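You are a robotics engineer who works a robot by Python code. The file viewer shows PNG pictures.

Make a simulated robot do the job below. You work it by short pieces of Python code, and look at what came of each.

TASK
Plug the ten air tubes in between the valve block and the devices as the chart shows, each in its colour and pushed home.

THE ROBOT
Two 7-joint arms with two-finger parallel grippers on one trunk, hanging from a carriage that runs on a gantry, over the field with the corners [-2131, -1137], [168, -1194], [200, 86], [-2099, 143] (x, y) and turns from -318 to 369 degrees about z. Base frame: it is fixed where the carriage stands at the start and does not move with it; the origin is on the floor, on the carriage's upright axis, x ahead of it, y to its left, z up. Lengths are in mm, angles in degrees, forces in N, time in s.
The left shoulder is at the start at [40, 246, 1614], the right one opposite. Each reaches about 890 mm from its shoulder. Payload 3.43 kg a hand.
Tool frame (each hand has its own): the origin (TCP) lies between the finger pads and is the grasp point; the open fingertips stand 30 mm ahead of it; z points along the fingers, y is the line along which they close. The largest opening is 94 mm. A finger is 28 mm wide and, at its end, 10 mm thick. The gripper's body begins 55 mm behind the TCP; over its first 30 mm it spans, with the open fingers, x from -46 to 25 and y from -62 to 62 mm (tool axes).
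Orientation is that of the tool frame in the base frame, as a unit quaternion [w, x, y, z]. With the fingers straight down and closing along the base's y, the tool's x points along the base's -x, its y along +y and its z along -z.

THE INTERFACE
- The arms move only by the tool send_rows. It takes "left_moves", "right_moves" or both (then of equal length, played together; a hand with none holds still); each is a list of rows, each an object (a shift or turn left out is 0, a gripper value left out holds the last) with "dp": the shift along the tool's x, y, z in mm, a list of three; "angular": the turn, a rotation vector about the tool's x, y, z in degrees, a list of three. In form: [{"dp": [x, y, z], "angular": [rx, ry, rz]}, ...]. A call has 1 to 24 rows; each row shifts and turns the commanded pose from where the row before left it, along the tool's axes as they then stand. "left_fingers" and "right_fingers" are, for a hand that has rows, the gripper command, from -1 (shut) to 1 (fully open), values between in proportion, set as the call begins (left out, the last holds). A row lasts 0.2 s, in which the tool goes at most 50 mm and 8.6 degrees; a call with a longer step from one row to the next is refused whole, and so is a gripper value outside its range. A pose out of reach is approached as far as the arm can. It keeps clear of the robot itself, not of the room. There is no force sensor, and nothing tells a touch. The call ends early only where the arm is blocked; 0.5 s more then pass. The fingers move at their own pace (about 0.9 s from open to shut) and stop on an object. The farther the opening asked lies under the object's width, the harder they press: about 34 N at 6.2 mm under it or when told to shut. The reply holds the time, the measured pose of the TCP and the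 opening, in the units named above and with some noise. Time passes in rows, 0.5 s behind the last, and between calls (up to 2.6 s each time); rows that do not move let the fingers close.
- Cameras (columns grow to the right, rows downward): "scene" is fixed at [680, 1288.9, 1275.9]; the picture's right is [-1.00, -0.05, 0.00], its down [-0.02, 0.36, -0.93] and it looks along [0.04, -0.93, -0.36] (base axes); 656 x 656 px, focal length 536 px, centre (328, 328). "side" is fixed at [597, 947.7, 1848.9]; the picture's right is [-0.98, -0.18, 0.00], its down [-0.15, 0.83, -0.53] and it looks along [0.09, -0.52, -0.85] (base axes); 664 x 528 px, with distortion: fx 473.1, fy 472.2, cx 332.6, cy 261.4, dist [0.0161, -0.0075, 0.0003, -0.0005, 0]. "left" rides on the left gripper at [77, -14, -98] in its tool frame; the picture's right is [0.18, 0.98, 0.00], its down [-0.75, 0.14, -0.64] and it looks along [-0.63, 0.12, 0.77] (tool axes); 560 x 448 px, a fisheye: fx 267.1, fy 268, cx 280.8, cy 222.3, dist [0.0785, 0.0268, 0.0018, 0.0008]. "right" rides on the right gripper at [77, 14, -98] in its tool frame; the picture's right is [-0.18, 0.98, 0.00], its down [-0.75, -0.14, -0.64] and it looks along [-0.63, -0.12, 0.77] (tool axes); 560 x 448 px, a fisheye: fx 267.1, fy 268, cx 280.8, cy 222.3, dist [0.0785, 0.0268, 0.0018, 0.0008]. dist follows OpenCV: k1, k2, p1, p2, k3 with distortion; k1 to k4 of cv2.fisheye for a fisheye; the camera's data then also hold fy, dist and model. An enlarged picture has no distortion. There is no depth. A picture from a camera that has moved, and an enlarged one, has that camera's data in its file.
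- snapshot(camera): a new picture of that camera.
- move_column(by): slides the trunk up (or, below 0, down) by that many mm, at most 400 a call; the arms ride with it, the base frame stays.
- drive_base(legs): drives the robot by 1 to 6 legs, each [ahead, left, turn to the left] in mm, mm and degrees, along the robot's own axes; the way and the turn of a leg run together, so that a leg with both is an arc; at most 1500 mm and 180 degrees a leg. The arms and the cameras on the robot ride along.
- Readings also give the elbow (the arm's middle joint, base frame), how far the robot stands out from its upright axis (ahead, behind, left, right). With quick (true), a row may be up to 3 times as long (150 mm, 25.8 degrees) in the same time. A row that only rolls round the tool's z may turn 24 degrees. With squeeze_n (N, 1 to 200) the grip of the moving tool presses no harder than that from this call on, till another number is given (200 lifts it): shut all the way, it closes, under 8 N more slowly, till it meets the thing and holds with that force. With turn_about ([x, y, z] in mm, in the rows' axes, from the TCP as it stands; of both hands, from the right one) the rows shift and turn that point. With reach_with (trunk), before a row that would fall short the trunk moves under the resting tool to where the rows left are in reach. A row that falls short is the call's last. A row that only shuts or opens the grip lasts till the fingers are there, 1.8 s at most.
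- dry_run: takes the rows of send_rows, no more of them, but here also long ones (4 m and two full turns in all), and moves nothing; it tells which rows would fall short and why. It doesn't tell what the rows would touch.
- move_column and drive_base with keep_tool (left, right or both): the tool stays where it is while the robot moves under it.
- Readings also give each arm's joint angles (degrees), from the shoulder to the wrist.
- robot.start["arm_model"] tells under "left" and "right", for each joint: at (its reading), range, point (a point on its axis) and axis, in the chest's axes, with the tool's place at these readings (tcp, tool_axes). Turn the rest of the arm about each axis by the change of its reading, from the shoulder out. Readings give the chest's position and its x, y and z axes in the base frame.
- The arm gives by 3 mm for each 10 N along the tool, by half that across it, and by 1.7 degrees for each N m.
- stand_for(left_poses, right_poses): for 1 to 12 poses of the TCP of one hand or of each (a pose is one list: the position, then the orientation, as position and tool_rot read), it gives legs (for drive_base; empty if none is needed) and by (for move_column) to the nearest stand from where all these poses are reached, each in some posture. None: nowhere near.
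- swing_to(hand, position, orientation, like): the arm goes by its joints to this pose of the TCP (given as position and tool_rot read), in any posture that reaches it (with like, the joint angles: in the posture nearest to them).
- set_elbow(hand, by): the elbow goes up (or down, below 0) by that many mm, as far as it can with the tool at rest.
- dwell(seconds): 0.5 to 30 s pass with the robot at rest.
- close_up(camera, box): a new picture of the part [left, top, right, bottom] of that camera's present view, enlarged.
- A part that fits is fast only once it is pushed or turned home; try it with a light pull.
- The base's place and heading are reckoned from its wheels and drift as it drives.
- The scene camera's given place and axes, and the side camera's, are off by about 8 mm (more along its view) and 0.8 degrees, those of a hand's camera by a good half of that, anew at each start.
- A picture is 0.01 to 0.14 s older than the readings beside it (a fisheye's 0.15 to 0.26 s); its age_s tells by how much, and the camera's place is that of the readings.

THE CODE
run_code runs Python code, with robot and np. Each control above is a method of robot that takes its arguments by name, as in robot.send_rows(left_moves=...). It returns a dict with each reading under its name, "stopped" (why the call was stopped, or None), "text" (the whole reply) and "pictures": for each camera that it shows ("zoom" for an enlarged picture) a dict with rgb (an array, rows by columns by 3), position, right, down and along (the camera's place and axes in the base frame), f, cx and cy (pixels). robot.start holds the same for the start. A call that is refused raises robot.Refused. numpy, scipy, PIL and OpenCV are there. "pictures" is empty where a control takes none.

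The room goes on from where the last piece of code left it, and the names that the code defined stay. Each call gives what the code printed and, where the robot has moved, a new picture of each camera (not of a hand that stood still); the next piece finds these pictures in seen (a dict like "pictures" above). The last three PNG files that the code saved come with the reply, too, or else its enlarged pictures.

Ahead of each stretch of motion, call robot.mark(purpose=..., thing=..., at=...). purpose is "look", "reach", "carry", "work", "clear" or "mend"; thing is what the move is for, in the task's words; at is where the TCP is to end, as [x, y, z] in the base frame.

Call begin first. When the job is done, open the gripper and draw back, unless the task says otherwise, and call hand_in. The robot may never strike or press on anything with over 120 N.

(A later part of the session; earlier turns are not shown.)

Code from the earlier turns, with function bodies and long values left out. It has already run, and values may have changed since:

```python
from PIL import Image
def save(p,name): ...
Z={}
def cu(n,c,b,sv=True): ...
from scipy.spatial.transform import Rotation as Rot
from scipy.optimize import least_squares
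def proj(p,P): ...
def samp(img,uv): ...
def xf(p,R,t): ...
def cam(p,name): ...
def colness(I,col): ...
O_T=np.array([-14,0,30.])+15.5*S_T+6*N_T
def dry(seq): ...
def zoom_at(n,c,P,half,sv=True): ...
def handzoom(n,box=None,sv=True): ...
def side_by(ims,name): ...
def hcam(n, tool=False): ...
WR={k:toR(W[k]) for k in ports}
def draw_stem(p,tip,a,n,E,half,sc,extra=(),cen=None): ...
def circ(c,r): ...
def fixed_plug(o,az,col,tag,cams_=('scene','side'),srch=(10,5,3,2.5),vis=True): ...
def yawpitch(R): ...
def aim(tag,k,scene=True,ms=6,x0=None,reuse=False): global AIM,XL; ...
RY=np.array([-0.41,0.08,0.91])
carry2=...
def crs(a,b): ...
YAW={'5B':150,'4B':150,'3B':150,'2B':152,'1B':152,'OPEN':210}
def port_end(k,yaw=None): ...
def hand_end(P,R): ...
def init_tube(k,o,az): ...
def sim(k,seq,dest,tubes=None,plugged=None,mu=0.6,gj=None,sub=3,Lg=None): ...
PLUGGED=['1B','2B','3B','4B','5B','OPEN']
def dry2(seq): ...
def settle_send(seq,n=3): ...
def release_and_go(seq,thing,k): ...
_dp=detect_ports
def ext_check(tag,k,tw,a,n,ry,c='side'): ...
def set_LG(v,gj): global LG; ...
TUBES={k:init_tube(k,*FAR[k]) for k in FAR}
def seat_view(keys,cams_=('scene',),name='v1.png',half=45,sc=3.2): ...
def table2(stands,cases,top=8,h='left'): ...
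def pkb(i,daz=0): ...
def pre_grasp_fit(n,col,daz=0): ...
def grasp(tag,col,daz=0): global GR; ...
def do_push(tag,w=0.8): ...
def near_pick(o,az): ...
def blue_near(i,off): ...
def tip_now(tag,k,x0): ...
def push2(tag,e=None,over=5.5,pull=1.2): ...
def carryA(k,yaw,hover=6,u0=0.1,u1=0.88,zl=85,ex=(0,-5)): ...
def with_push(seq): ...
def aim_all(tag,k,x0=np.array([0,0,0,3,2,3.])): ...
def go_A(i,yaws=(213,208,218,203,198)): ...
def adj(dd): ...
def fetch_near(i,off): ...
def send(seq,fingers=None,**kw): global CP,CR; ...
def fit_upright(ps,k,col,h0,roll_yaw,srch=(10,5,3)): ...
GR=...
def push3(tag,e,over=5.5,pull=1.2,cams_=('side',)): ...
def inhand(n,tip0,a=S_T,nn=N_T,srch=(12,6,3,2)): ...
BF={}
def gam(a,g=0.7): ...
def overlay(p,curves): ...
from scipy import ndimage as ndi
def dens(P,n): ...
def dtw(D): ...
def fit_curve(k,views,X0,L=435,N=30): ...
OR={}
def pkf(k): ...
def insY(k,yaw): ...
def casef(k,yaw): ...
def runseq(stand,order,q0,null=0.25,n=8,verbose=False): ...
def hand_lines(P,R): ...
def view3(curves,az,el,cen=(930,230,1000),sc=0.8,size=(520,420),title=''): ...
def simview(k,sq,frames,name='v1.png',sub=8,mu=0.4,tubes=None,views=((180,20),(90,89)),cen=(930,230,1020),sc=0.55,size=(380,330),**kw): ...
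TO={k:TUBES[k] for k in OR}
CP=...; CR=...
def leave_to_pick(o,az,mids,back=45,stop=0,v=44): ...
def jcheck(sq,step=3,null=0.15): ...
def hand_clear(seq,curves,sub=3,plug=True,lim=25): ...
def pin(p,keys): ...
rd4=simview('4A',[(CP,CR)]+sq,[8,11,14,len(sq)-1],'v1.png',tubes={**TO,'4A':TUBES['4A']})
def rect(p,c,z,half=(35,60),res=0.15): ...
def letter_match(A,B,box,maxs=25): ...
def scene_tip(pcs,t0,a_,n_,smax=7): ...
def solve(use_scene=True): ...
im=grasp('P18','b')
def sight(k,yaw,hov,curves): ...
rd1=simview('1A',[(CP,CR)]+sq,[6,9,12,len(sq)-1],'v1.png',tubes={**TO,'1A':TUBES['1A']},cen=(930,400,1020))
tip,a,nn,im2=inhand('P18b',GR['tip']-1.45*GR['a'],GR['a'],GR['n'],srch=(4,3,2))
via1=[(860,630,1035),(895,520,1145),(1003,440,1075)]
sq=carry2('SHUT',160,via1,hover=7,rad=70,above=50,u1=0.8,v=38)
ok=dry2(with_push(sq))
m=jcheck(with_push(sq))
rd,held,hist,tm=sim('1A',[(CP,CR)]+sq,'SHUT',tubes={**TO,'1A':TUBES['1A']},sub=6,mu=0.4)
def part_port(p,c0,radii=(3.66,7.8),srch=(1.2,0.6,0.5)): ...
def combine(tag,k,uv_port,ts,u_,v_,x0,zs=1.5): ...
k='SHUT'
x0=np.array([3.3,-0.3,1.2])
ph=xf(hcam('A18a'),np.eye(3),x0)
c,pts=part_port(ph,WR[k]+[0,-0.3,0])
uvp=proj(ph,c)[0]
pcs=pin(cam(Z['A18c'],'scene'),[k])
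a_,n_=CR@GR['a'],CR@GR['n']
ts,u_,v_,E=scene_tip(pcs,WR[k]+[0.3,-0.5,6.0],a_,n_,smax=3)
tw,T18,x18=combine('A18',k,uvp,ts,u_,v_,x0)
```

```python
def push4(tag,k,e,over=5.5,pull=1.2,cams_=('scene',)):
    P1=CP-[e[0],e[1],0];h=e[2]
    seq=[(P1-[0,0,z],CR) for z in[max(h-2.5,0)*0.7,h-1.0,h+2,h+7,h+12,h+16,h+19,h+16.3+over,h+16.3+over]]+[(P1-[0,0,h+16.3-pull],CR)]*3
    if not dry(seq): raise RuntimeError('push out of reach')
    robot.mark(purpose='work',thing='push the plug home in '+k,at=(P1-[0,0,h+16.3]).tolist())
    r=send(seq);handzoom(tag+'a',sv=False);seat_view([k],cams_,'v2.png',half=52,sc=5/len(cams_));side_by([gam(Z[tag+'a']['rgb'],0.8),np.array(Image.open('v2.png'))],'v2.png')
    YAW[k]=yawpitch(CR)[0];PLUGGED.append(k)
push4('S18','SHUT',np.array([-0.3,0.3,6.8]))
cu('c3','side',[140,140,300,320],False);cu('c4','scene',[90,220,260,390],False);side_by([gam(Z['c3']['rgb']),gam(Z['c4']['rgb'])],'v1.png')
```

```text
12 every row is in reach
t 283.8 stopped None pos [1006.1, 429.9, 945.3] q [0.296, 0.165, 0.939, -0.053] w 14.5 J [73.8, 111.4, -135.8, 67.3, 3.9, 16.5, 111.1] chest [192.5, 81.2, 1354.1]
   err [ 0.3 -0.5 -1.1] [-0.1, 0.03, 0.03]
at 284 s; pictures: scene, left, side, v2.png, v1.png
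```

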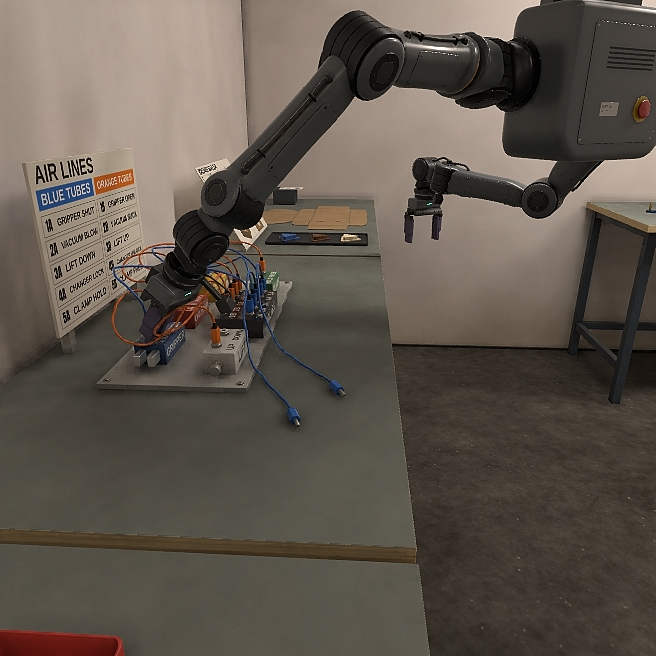

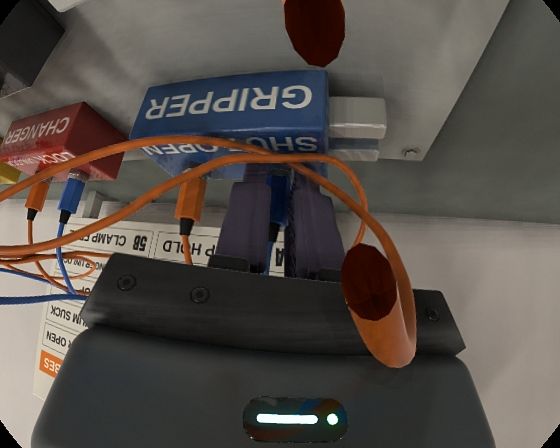

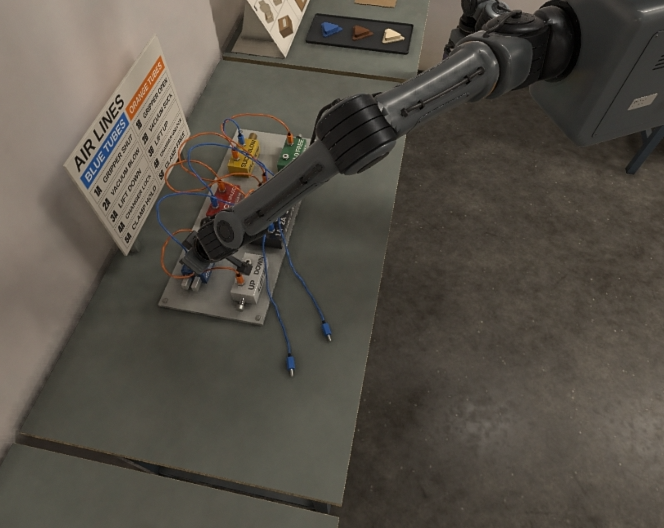

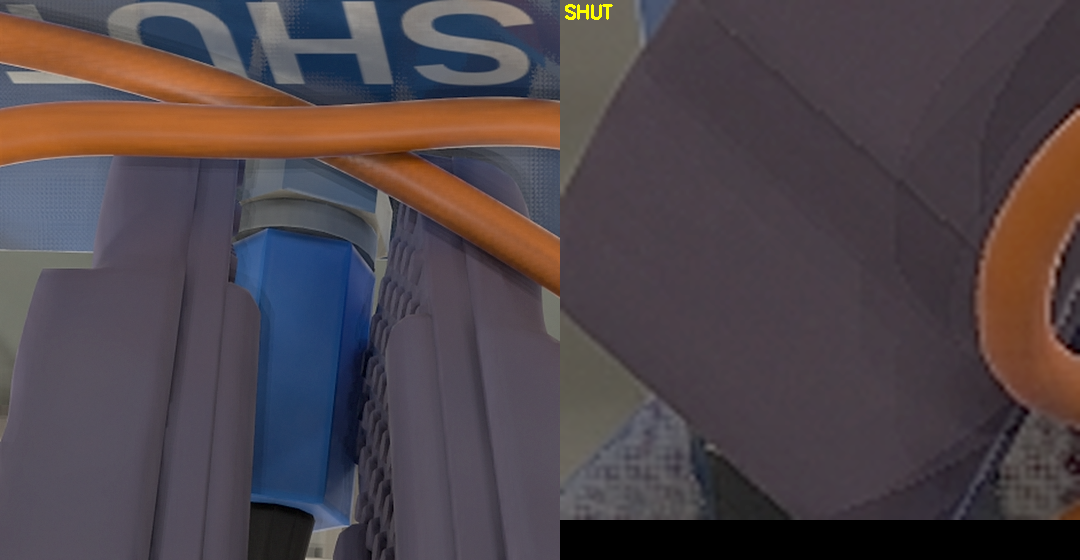

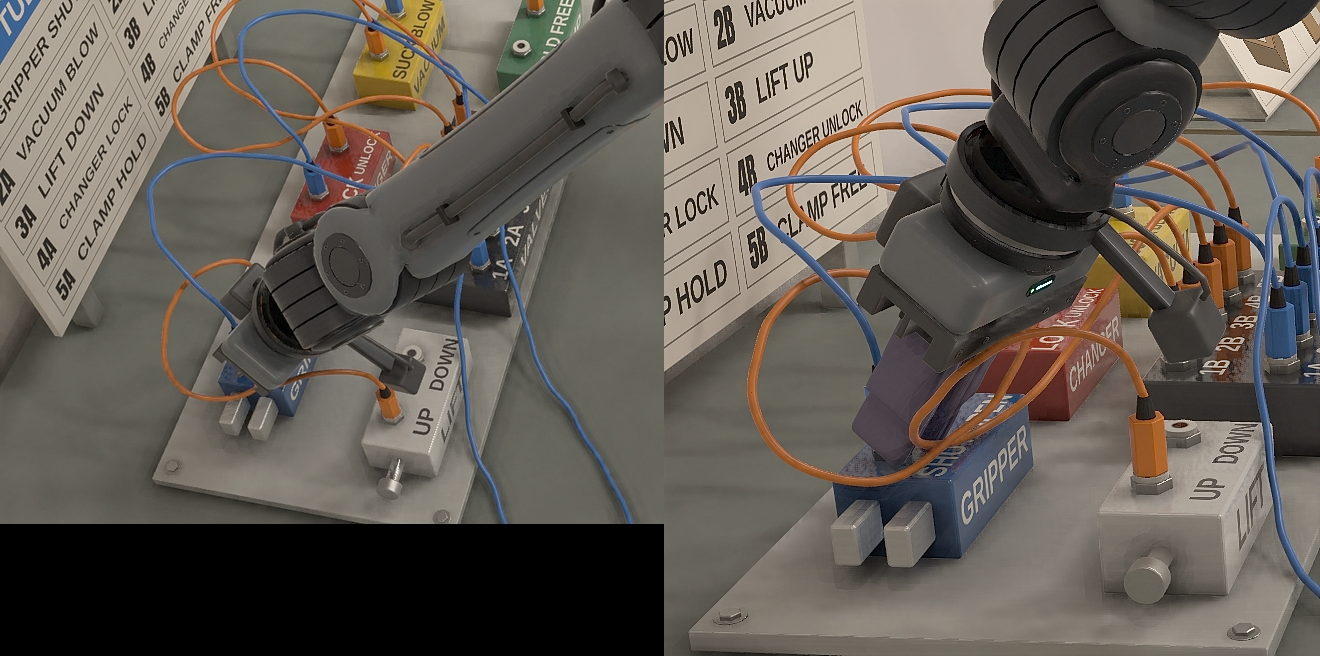

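```python
o0=BF['3A'][0];o,az,ims=fixed_plug(*BF['3A'],'b','F3');BF['3A']=(o,az);print(o-o0)
OFFP=np.array([-4.4,-0.6,-0.9])
sq=leave_to_pick(o+OFFP,az,[(985,440,1035),(850,520,1040)],back=45);ok=dry2(sq);m=jcheck(sq)
print(hand_clear(sq[2:],OR,plug=False));print([np.round(P+R@O_T).astype(int).tolist() for P,R in sq])
if ok and m>4 and np.linalg.norm(o-o0)<6:
    r=release_and_go(sq,'free plug of the blue tube from 3A','SHUT')
    handzoom('P19a',sv=False);ot=pre_grasp_fit('P19a','b');save(Z['P19a'],'v1.png')
    cu('c1','side',[140,80,330,330],False);cu('c2','scene',[100,190,300,390],False);side_by([gam(Z['c1']['rgb']),gam(Z['c2']['rgb'])],'v3.png')
```

```text
plug [750.46, 623.14, 867.43, 108.98] 0.03 [51, 46]
[-0.1  0.  -0. ]
19 every row is in reach
[([82, 120, -128, 72, -10, 15, 98], 19), ([70, 131, -105, 81, -32, 20, 89], 16), ([50, 128, -100, 78, -43, 33, 79], 19), ([26, 123, -99, 80, -38, 36, 75], 24), ([-2, 113, -91, 83, -34, 27, 76], 34), ([-12, 98, -78, 79, -51, 5, 71], 33), ([-9, 86, -78, 68, -57, 1, 68], 27), ([-9, 86, -78, 68, -57, 1, 68], 27)] min 16
{'3B': (23, 0, 'f+', [966, 475, 994])}
[[1016, 427, 932], [1000, 433, 970], [988, 439, 1010], [971, 449, 1027], [949, 462, 1035], [926, 475, 1037], [903, 489, 1038], [880, 503, 1037], [858, 518, 1032], [838, 533, 1023], [821, 549, 1011], [805, 564, 995], [789, 580, 980], [774, 595, 964], [760, 609, 946], [750, 619, 924], [746, 623, 888], [746, 623, 872], [746, 623, 867]]
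t 284.6 stopped None pos [1006.0, 431.8, 945.8] q [0.296, 0.165, 0.939, -0.053] w 24.4 J [73.7, 111.5, -135.6, 67.3, 3.9, 16.6, 111.1] chest [192.5, 81.4, 1354.2]
   err [ 0.2  1.4 -0.6] [-0.1, 0.03, 0.03]
t 288.9 stopped None pos [758.0, 592.0, 889.6] q [-0.377, 0.514, 0.722, 0.269] w 24.4 J [-10.6, 86.2, -75.9, 67.7, -56.8, 0.6, 67.7] chest [192.6, 81.5, 1354.3]
   err [ 1.5 -0.2  0.4] [0.19, 0.01, 0.1]
before grip: s,n,y [-0.5, 0.11, -1.95] yaw 0.5 e 0.39 123
at 289 s; pictures: scene, left, side, v1.png, v3.png
```

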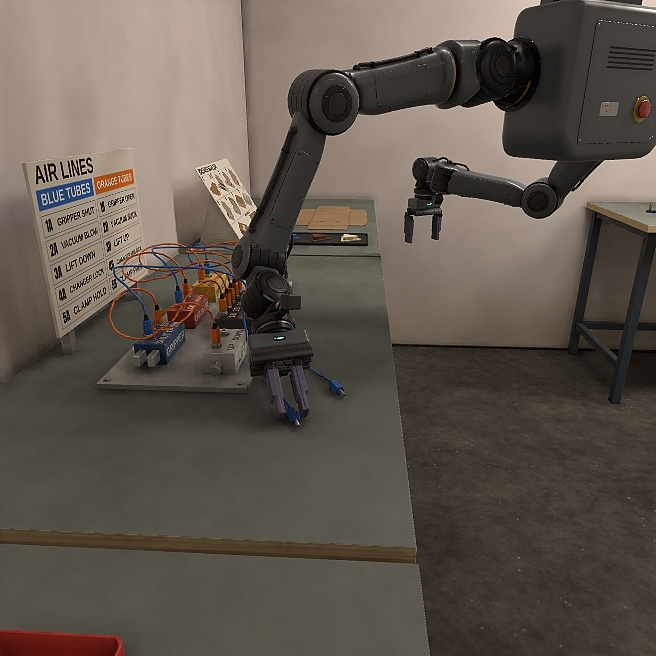

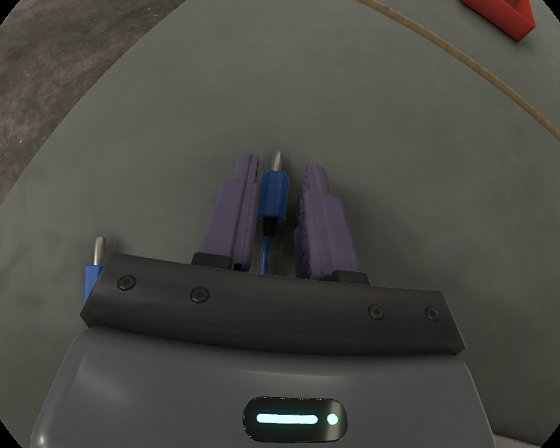

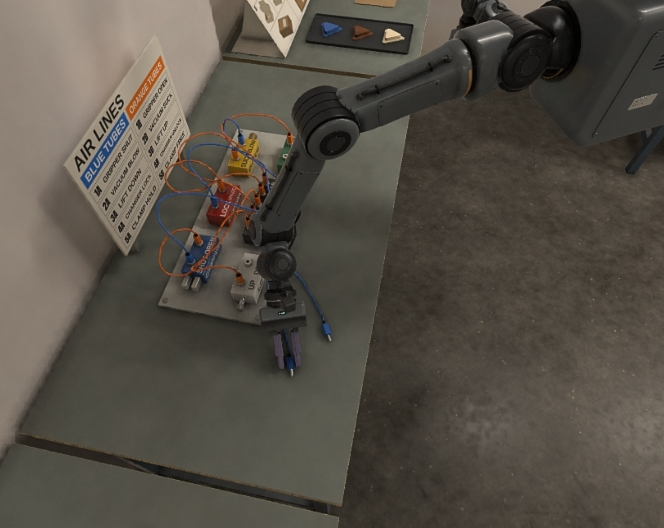

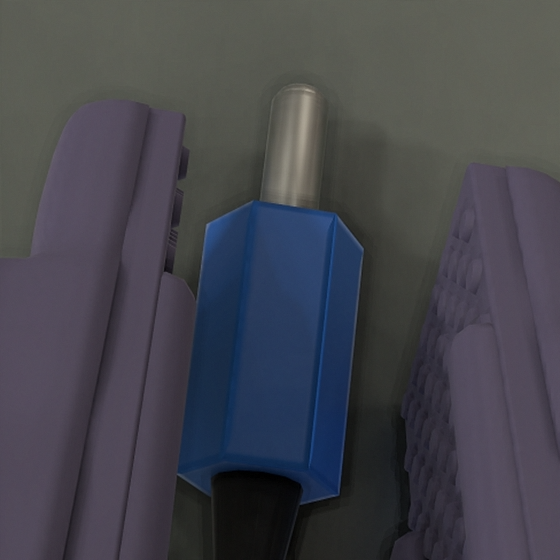

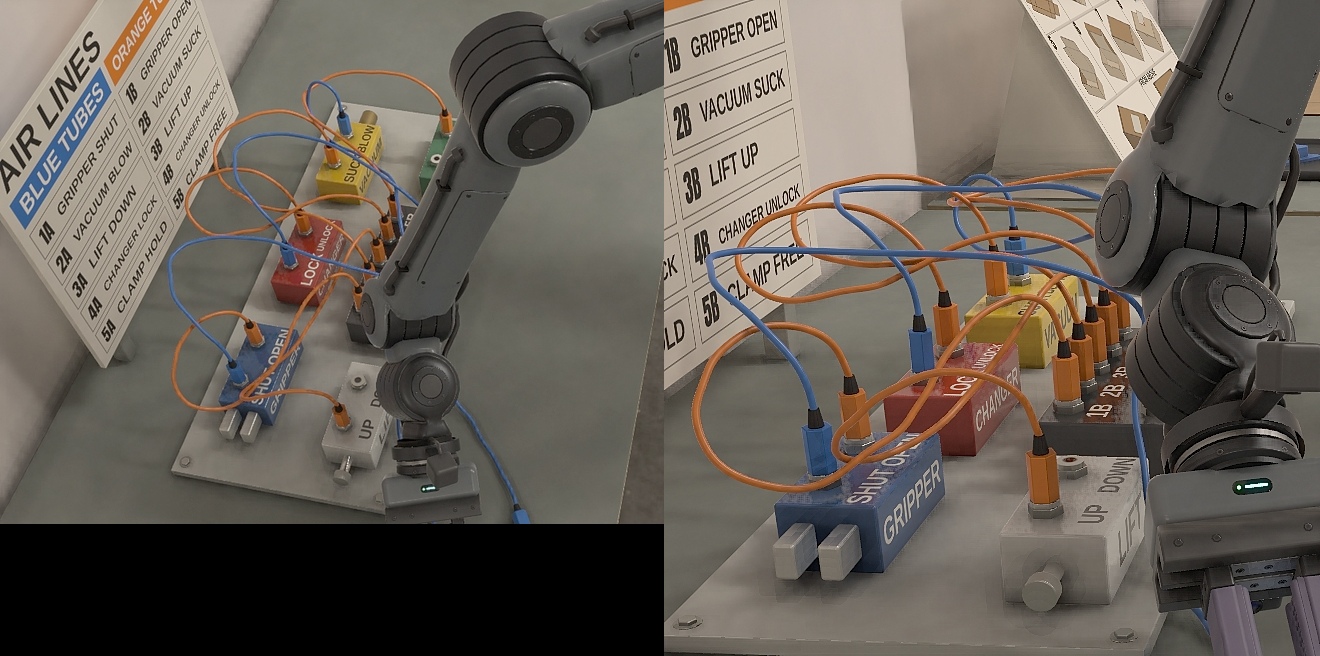

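```python
im=grasp('P19','b');GR['tip']=GR['tip']-0.2*RY;print(GR);Image.fromarray(im).save('v2.png')
TUBES['1A']=rd1;TUBES['4A']=rd4;SH=np.array([3.2,0.8,1.7])
TUBES['3A']=init_tube('3A',*BF['3A'])
for nm,via3,yaw in[('v1.png',[(775,530,1030),(830,440,1110),(885,408,1050)],172),('v3.png',[(780,530,1000),(860,425,1030)],172)]:
    sq=carry2('DOWN',yaw,via3,hover=7,rad=60,above=45,u1=0.8,v=38);ok=dry2(with_push(sq));m=jcheck(with_push(sq))
    print(hand_clear(sq,{**OR,'1A':rd1.X}),[round(np.linalg.norm(hand_end(P,R)[0]-port_end('3A')[0])) for P,R in sq])
    rd3=simview('3A',[(CP,CR)]+sq,[6,9,12,len(sq)-1],nm,tubes={**TO,'1A':rd1,'3A':TUBES['3A']},cen=(900,370,1020))
```

```text
before grip: s,n,y [-0.5, 0.11, -1.95] yaw 0.5 e 0.39 123
t 289.7 stopped None pos [757.4, 593.9, 888.5] q [-0.377, 0.514, 0.722, 0.269] w 14.4 J [-10.7, 86.2, -75.9, 67.6, -56.6, 0.7, 67.6] chest [192.6, 81.5, 1354.3]
   err [ 0.9  1.7 -0.7] [0.19, 0.01, 0.1]
stem in hand [7.93, -0.39, 50.75] moved [-0.95, 0.06] 0.47 41 score 18
{'tip': array([ 8. , -0.4, 50.6]), 'a': array([0.6, 0. , 0.8]), 'n': array([ 0.8,  0. , -0.6]), 'col': 'b', 'w': 14.4}
22 every row is in reach
[([-10, 90, -77, 72, -56, 1, 69], 28), ([-8, 111, -90, 86, -31, 23, 80], 36), ([7, 126, -101, 94, -17, 34, 91], 21), ([20, 140, -104, 102, -10, 34, 104], 7), ([15, 141, -107, 110, 16, 15, 127], 6), ([15, 125, -110, 109, 28, -9, 133], 22), ([4, 114, -107, 102, 35, -15, 137], 33), ([-2, 108, -104, 99, 37, -17, 139], 33), ([-2, 108, -104, 99, 37, -17, 139], 33)] min 4
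{} [376, 367, 355, 341, 328, 317, 307, 298, 291, 285, 279, 267, 249, 230, 211, 191, 179, 176, 176]
T 295 tw 1 20 [[866, 231, 955], [881, 232, 982], [911, 236, 995], [942, 244, 995], [972, 256, 988], [998, 273, 980], [1018, 298, 976], [1029, 329, 978], [1026, 360, 986], [1008, 385, 997], [981, 401, 1005], [949, 407, 1004], [920, 406, 991], [901, 404, 965]]
22 every row is in reach
[([-10, 90, -77, 72, -56, 1, 69], 28), ([-10, 108, -90, 83, -29, 23, 81], 39), ([1, 119, -103, 90, -7, 32, 96], 28), ([16, 128, -111, 96, 3, 30, 108], 19), ([17, 132, -114, 105, 20, 14, 123], 15), ([11, 123, -110, 108, 32, -10, 134], 24), ([4, 114, -107, 102, 35, -15, 137], 33), ([-2, 108, -104, 99, 37, -17, 139], 33), ([-2, 108, -104, 99, 37, -17, 139], 33)] min 15
{} [377, 370, 361, 350, 338, 325, 313, 301, 288, 276, 264, 252, 240, 227, 212, 193, 179, 176, 176]
T 566 tw -18 20 [[866, 231, 955], [880, 231, 984], [907, 232, 1000], [939, 236, 1006], [970, 246, 1006], [998, 263, 1004], [1018, 288, 1003], [1027, 319, 1006], [1022, 351, 1011], [1003, 377, 1015], [976, 394, 1016], [945, 403, 1010], [918, 405, 993], [901, 403, 965]]
at 290 s; pictures: scene, left, side, v2.png, v1.png, v3.png
```

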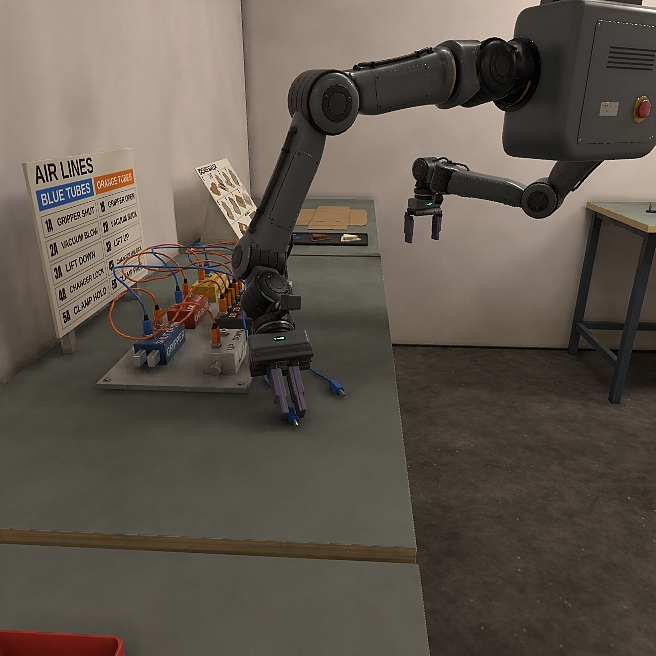

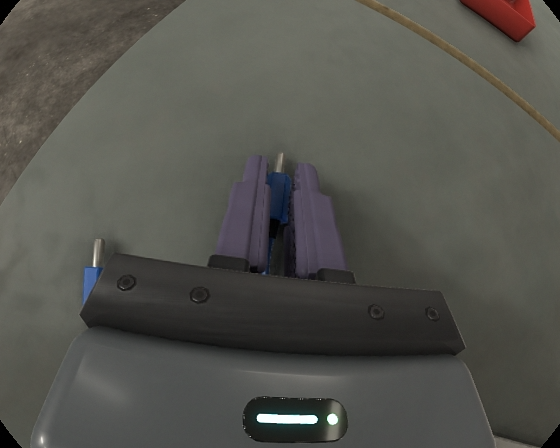

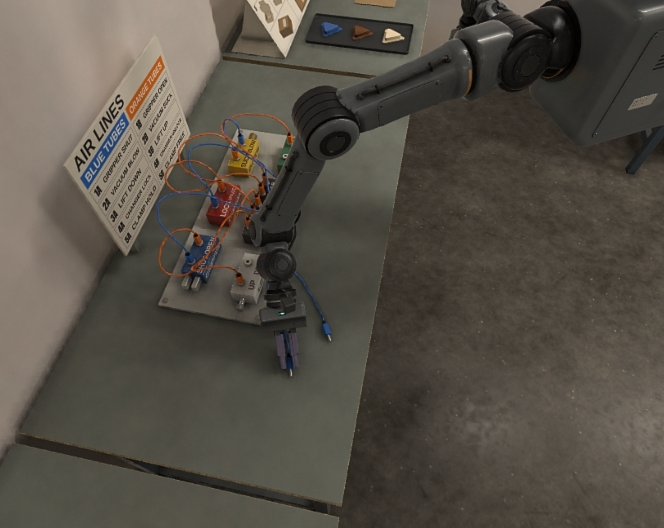

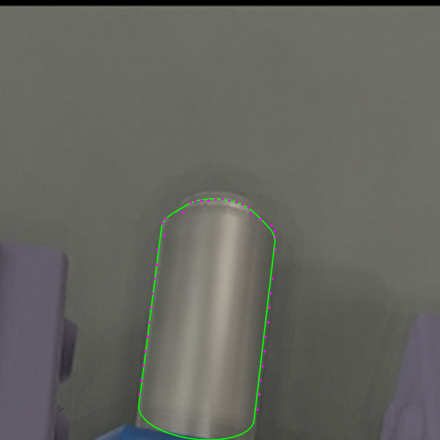

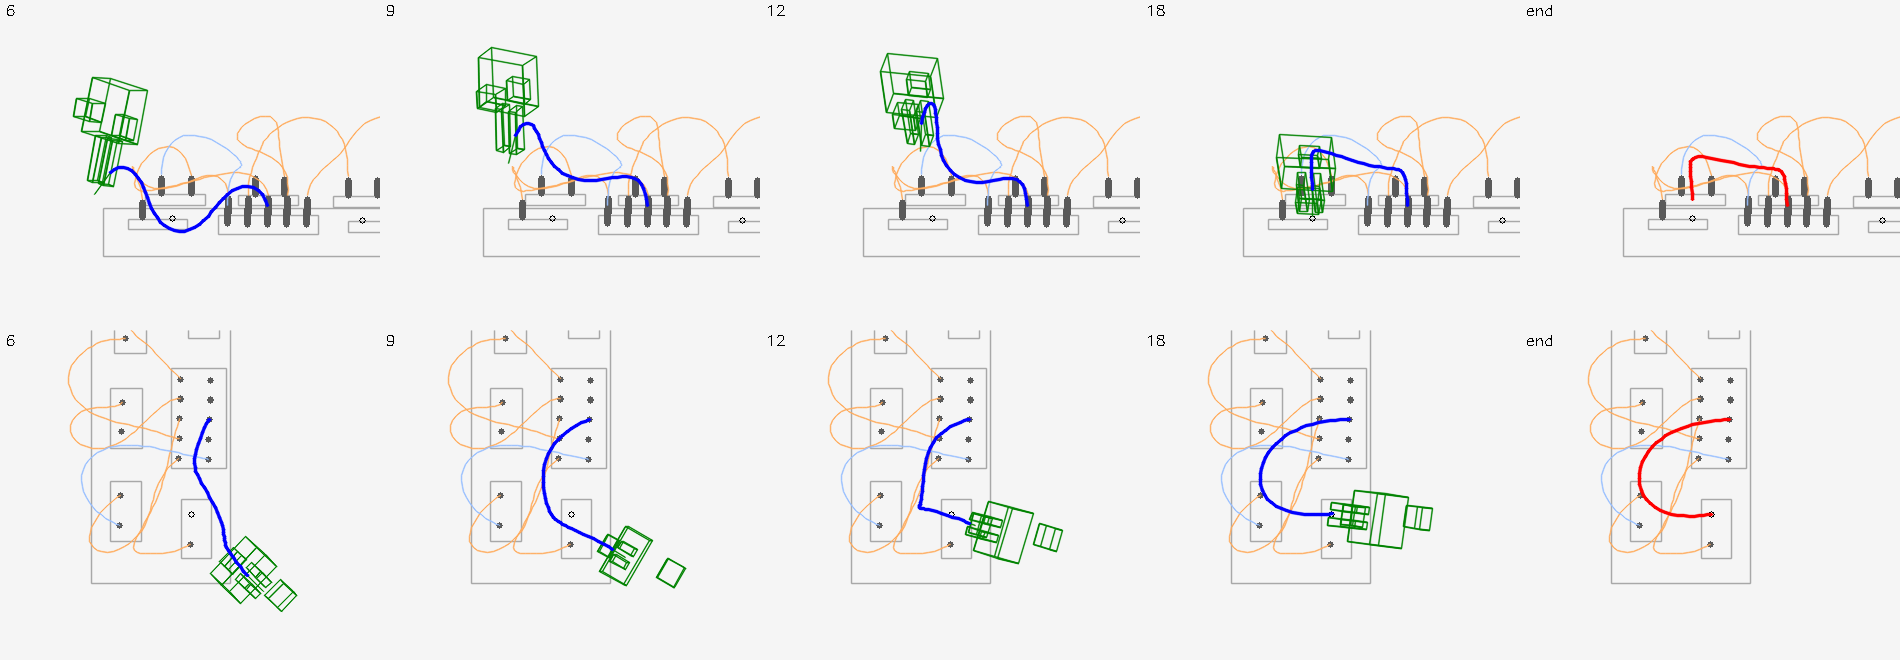

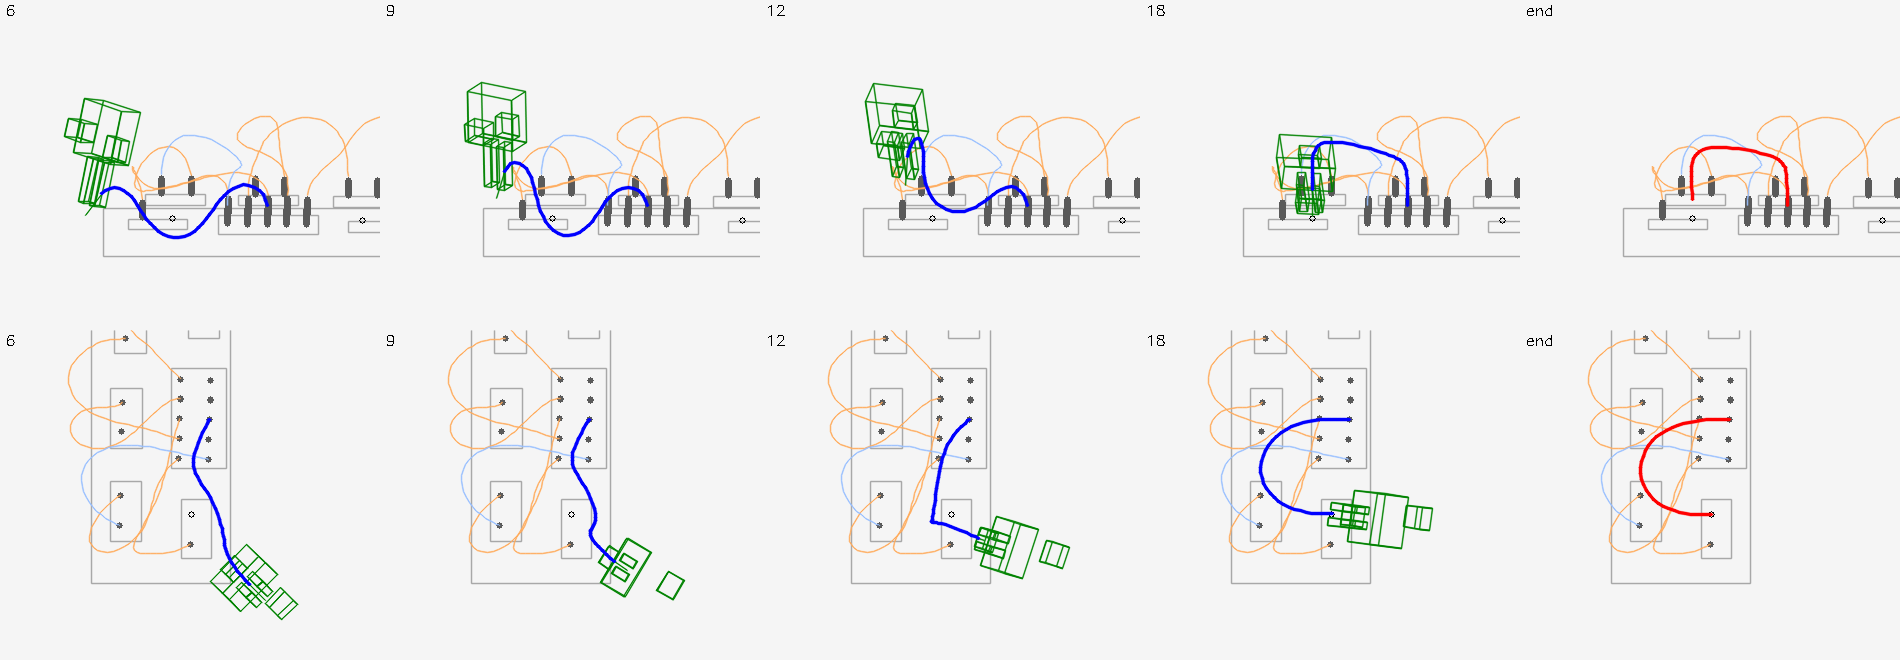

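```python
via3=[(775,530,1030),(828,442,1100),(885,408,1045)]
sq=carry2('DOWN',172,via3,hover=7,rad=60,above=45,u1=0.8,v=38);ok=dry2(with_push(sq));m=jcheck(with_push(sq))
if ok and m>4:
    robot.mark(purpose='carry',thing='blue plug from 3A to LIFT DOWN',at=sq[-1][0].tolist())
    r=settle_send(sq,3)
    cu('c3','side',[150,150,310,330],False);cu('c4','scene',[130,220,300,390],False);side_by([gam(Z['c3']['rgb']),gam(Z['c4']['rgb'])],'v2.png')
    aim_all('A19','DOWN',x0=np.array([0,0,0,3.2,0.8,1.7]))
```

```text
22 every row is in reach
[([-10, 90, -77, 72, -56, 1, 69], 28), ([-8, 110, -90, 86, -30, 23, 80], 37), ([6, 125, -102, 93, -15, 34, 91], 22), ([19, 139, -105, 102, -6, 33, 105], 8), ([12, 139, -108, 110, 20, 15, 128], 8), ([14, 125, -110, 109, 29, -9, 133], 22), ([4, 114, -107, 102, 35, -15, 137], 33), ([-2, 108, -104, 99, 37, -17, 139], 33), ([-2, 108, -104, 99, 37, -17, 139], 33)] min 5
t 294.3 stopped None pos [874.0, 407.2, 969.3] q [0.3, 0.067, 0.951, -0.022] w 14.4 J [53.2, 125.8, -125.7, 103.5, 9.4, -8.5, 117.4] chest [193.9, 81.6, 1354.0]
   err [ 0.5  1.4 -0.8] [-0.1, -0.01, -0.09]
stem in hand [8.35, -0.38, 51.05] moved [0.6, 0.02] 0.51 42 score 40
locate [['DOWN'], ['DOWN'], [], []] [0.02, -0.03, 0.04, 0.98, 3.04, 1.43] rms px 0.09
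TCP shift [1.  3.1 1.5] axis [0.003, 0.006, -1.0]
port local [0.01, 0.0, 0.0]
tip - port (hand) [-2.13, 2.48, 6.22]
scene: depth 0.2 res 0.55 13 tip - port (both) [-1.96, 2.47, 6.12]
no ports for pin
at 294 s; pictures: scene, left, side, v2.png, v1.png
```

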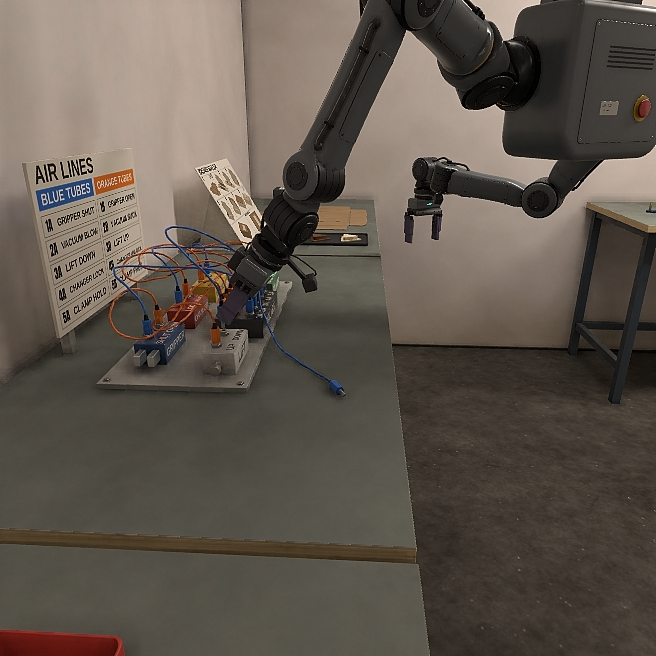

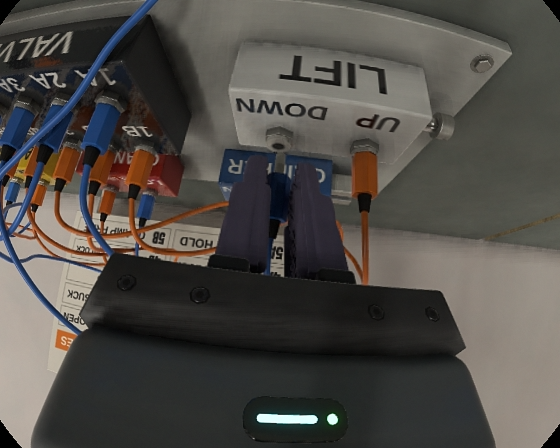

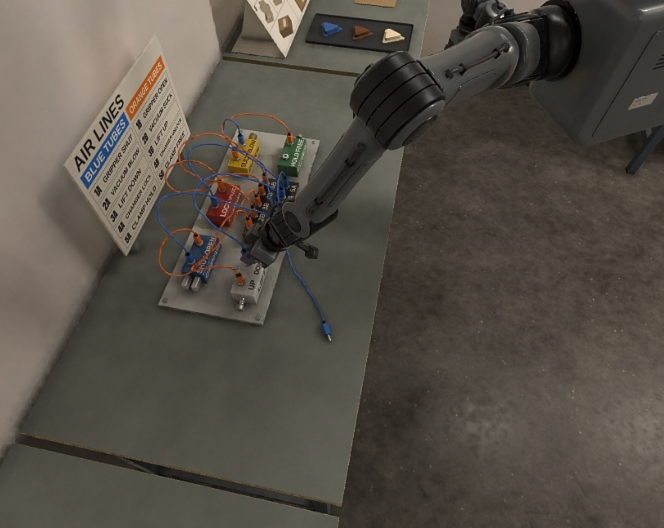

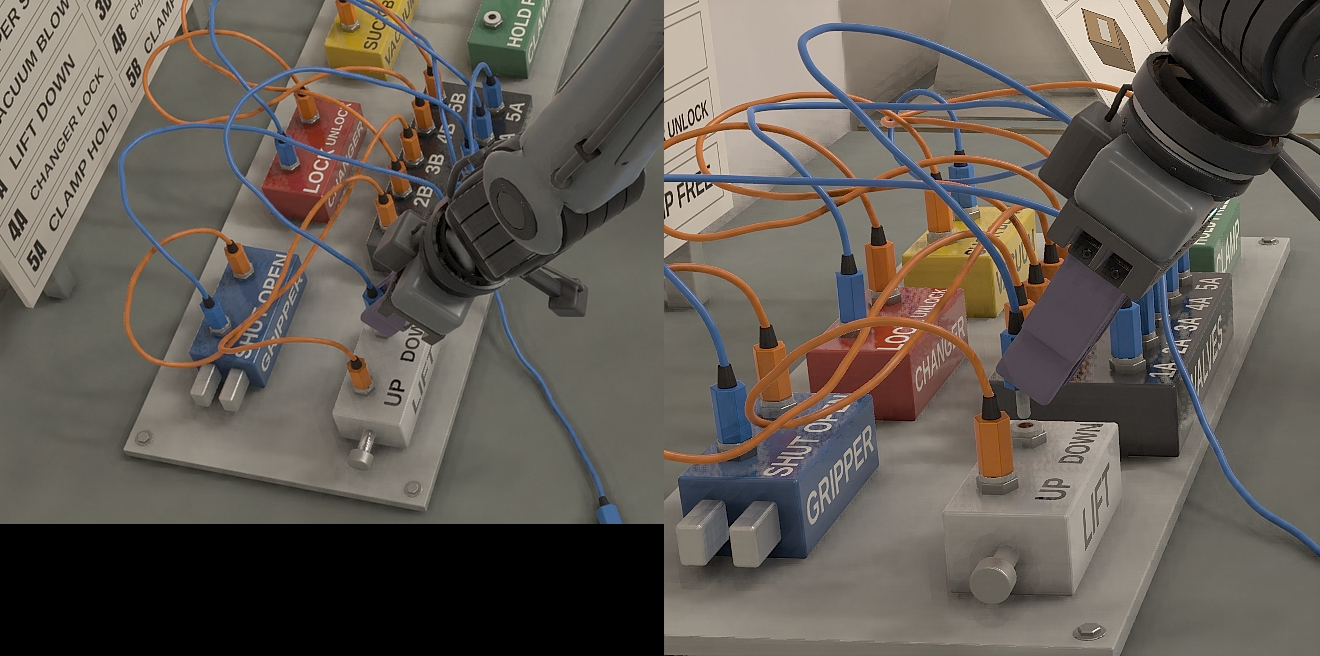

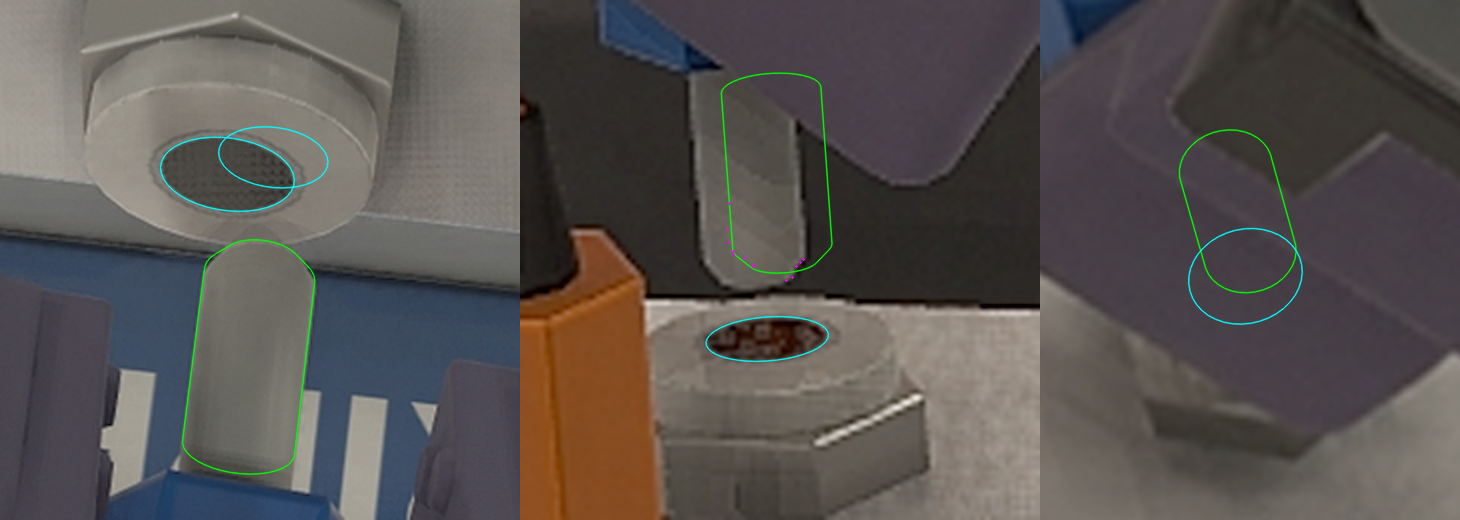

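```python
k='DOWN';x0=np.array([2.5,2.5,1.0]);ph=xf(hcam('A19a'),np.eye(3),x0);uvp=_dp(ph,[k],WR,4)[k]
pcs=pin(cam(Z['A19c'],'scene'),[k]);a_,n_=CR@GR['a'],CR@GR['n']
ts,u_,v_,E=scene_tip(pcs,WR[k]+AIM['e']+2.2*(CR@RY),a_,n_,smax=8);print('scene tip',ts-WR[k])
tw,T19,x19=combine('A19',k,uvp,ts,u_,v_,x0)
side_by([draw_stem(xf(hcam('A19a'),*T19),tw,a_,n_,[],130,2,[circ(WR[k],3.66),circ(tw*[1,1,0]+[0,0,918.7],2.95)]),draw_stem(pcs,tw,a_,n_,E,52,5,[circ(WR[k],3.66)])],'v1.png')
```

```text
scene stem res 0.48 36
scene tip [-0.2  2.7  4.4]
[0.01, 0.01, 0.01, 2.19, 3.07, 0.86, 0.0] res [0.0, -0.0, -0.1, 0.0] tip [-0.99, 2.41, 5.52]
[-0.02, 0.02, 0.02, 3.05, 3.04, 0.27, 0.07] res [-0.3, 0.7, -0.6, -2.2] tip [-0.07, 2.37, 4.89]
at 294 s; pictures: v1.png
```

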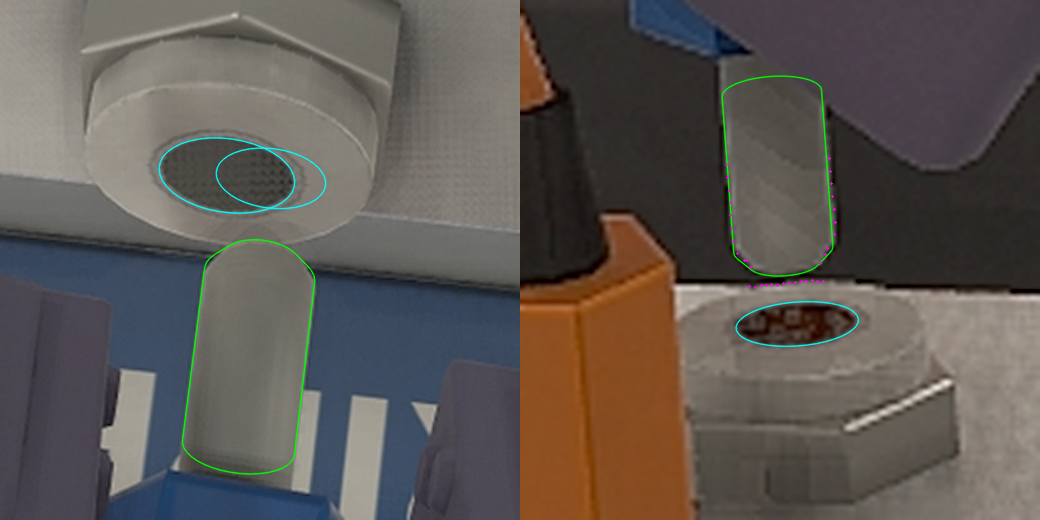

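```python
e=np.array([-0.05,2.3,4.95]);P1=CP-[e[0],e[1],0]
robot.mark(purpose='work',thing='push the plug home in DOWN',at=(P1-[0,0,e[2]+16.3]).tolist())
r=send([(P1-[0,0,1.0],CR),(P1-[0,0,1.6],CR),(P1-[0,0,1.6],CR)])
handzoom('B19a',sv=False);x0=x19[3:6];ph=xf(hcam('B19a'),np.eye(3),x0);c,pts=part_port(ph,WR[k],srch=(1.6,0.8,0.5));print(c-WR[k]);uvp=proj(ph,c)[0]
pcs=pin(zoom_at('B19c','scene',WR[k]+[0,0,15],55,False),[k]);ts,u_,v_,E=scene_tip(pcs,WR[k]+[0,0,3.3],a_,n_,smax=8);print('scene tip',ts-WR[k])
tw,T19,x19b=combine('B19',k,uvp,ts,u_,v_*0.3,x0)
side_by([draw_stem(xf(hcam('B19a'),*T19),tw,a_,n_,[],130,2,[circ(WR[k],3.66),circ(tw*[1,1,0]+[0,0,918.7],2.95)]),draw_stem(pcs,tw,a_,n_,E,52,5,[circ(WR[k],3.66)])],'v1.png')
```

```text
t 295.1 stopped None pos [873.7, 405.8, 968.6] q [0.3, 0.067, 0.951, -0.022] w 14.4 J [53.1, 125.7, -125.4, 103.8, 9.2, -8.8, 117.5] chest [193.9, 81.7, 1354.0]
   err [0.2 2.3 0.1] [-0.1, -0.01, -0.09]
part port 51 r 7.68 res 0.264
[0.1 0.2 0. ]
scene stem res 0.44 29
scene tip [-0.2 -0.1  3.3]
[-0.0, 0.0, -0.0, 2.98, 2.89, 0.24, 0.0] res [-0.0, -0.0, -0.0, 0.0] tip [-0.14, -0.11, 3.34]
[-0.0, -0.0, -0.0, 2.88, 2.89, 0.29, -0.01] res [-0.0, 0.0, -0.0, -0.1] tip [-0.24, -0.1, 3.4]
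at 295 s; pictures: scene, side, v1.png
```

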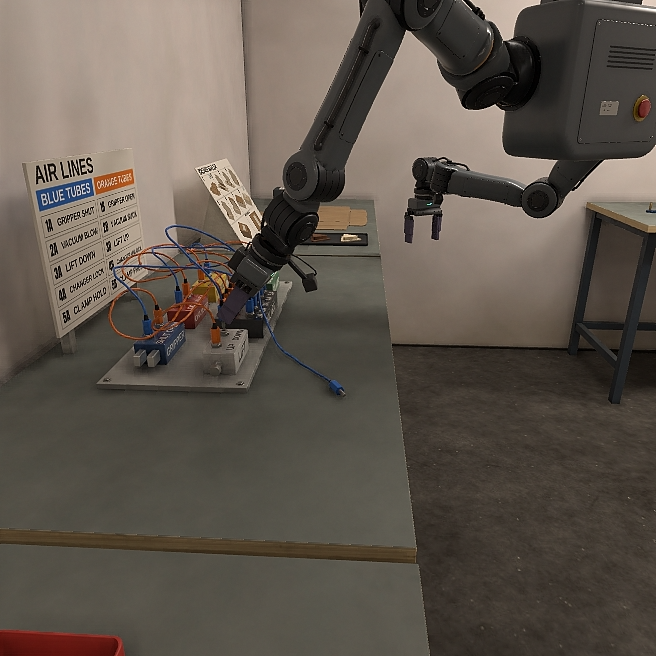

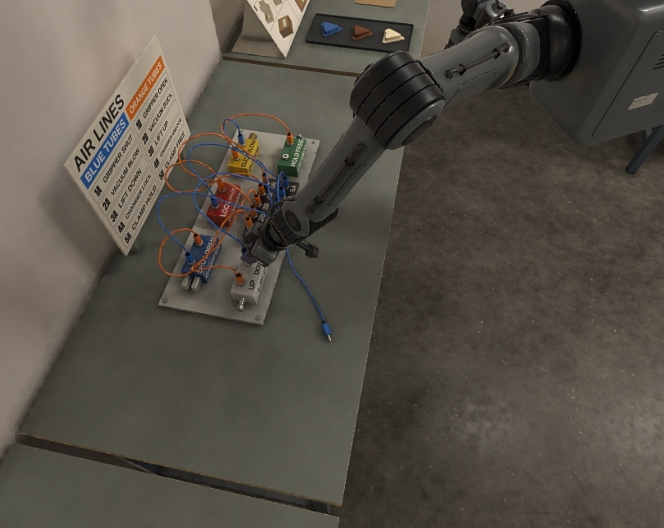

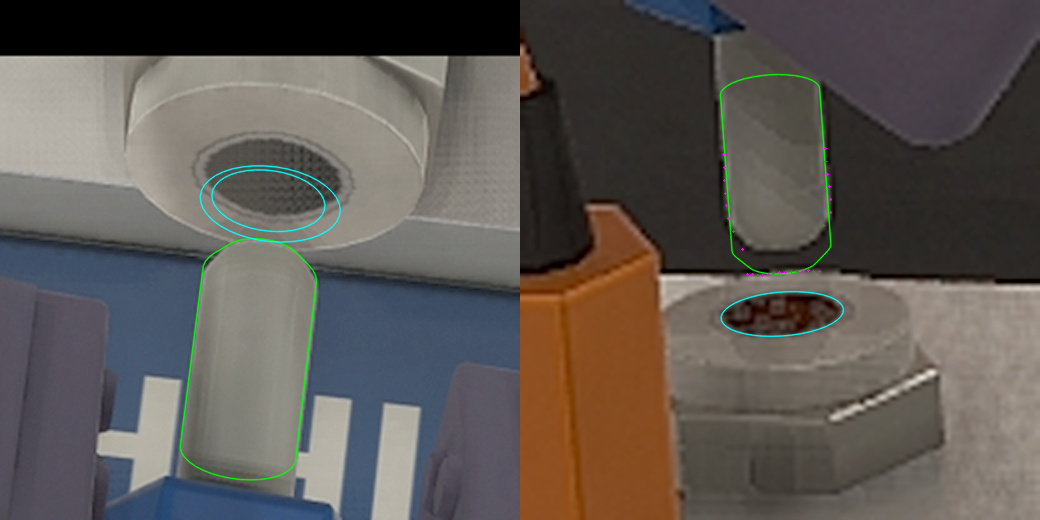

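```python
push4('S19','DOWN',np.array([-0.1,-0.1,4.3]))
```

```text
12 every row is in reach
t 297.8 stopped None pos [873.9, 404.9, 947.3] q [0.3, 0.066, 0.952, -0.021] w 14.4 J [55.5, 122.6, -129.4, 101.3, 11.2, -9.8, 117.7] chest [193.8, 81.8, 1353.9]
   err [ 0.3  1.3 -1.8] [-0.02, 0.02, 0.06]
at 298 s; pictures: scene, left, side, v2.png
```

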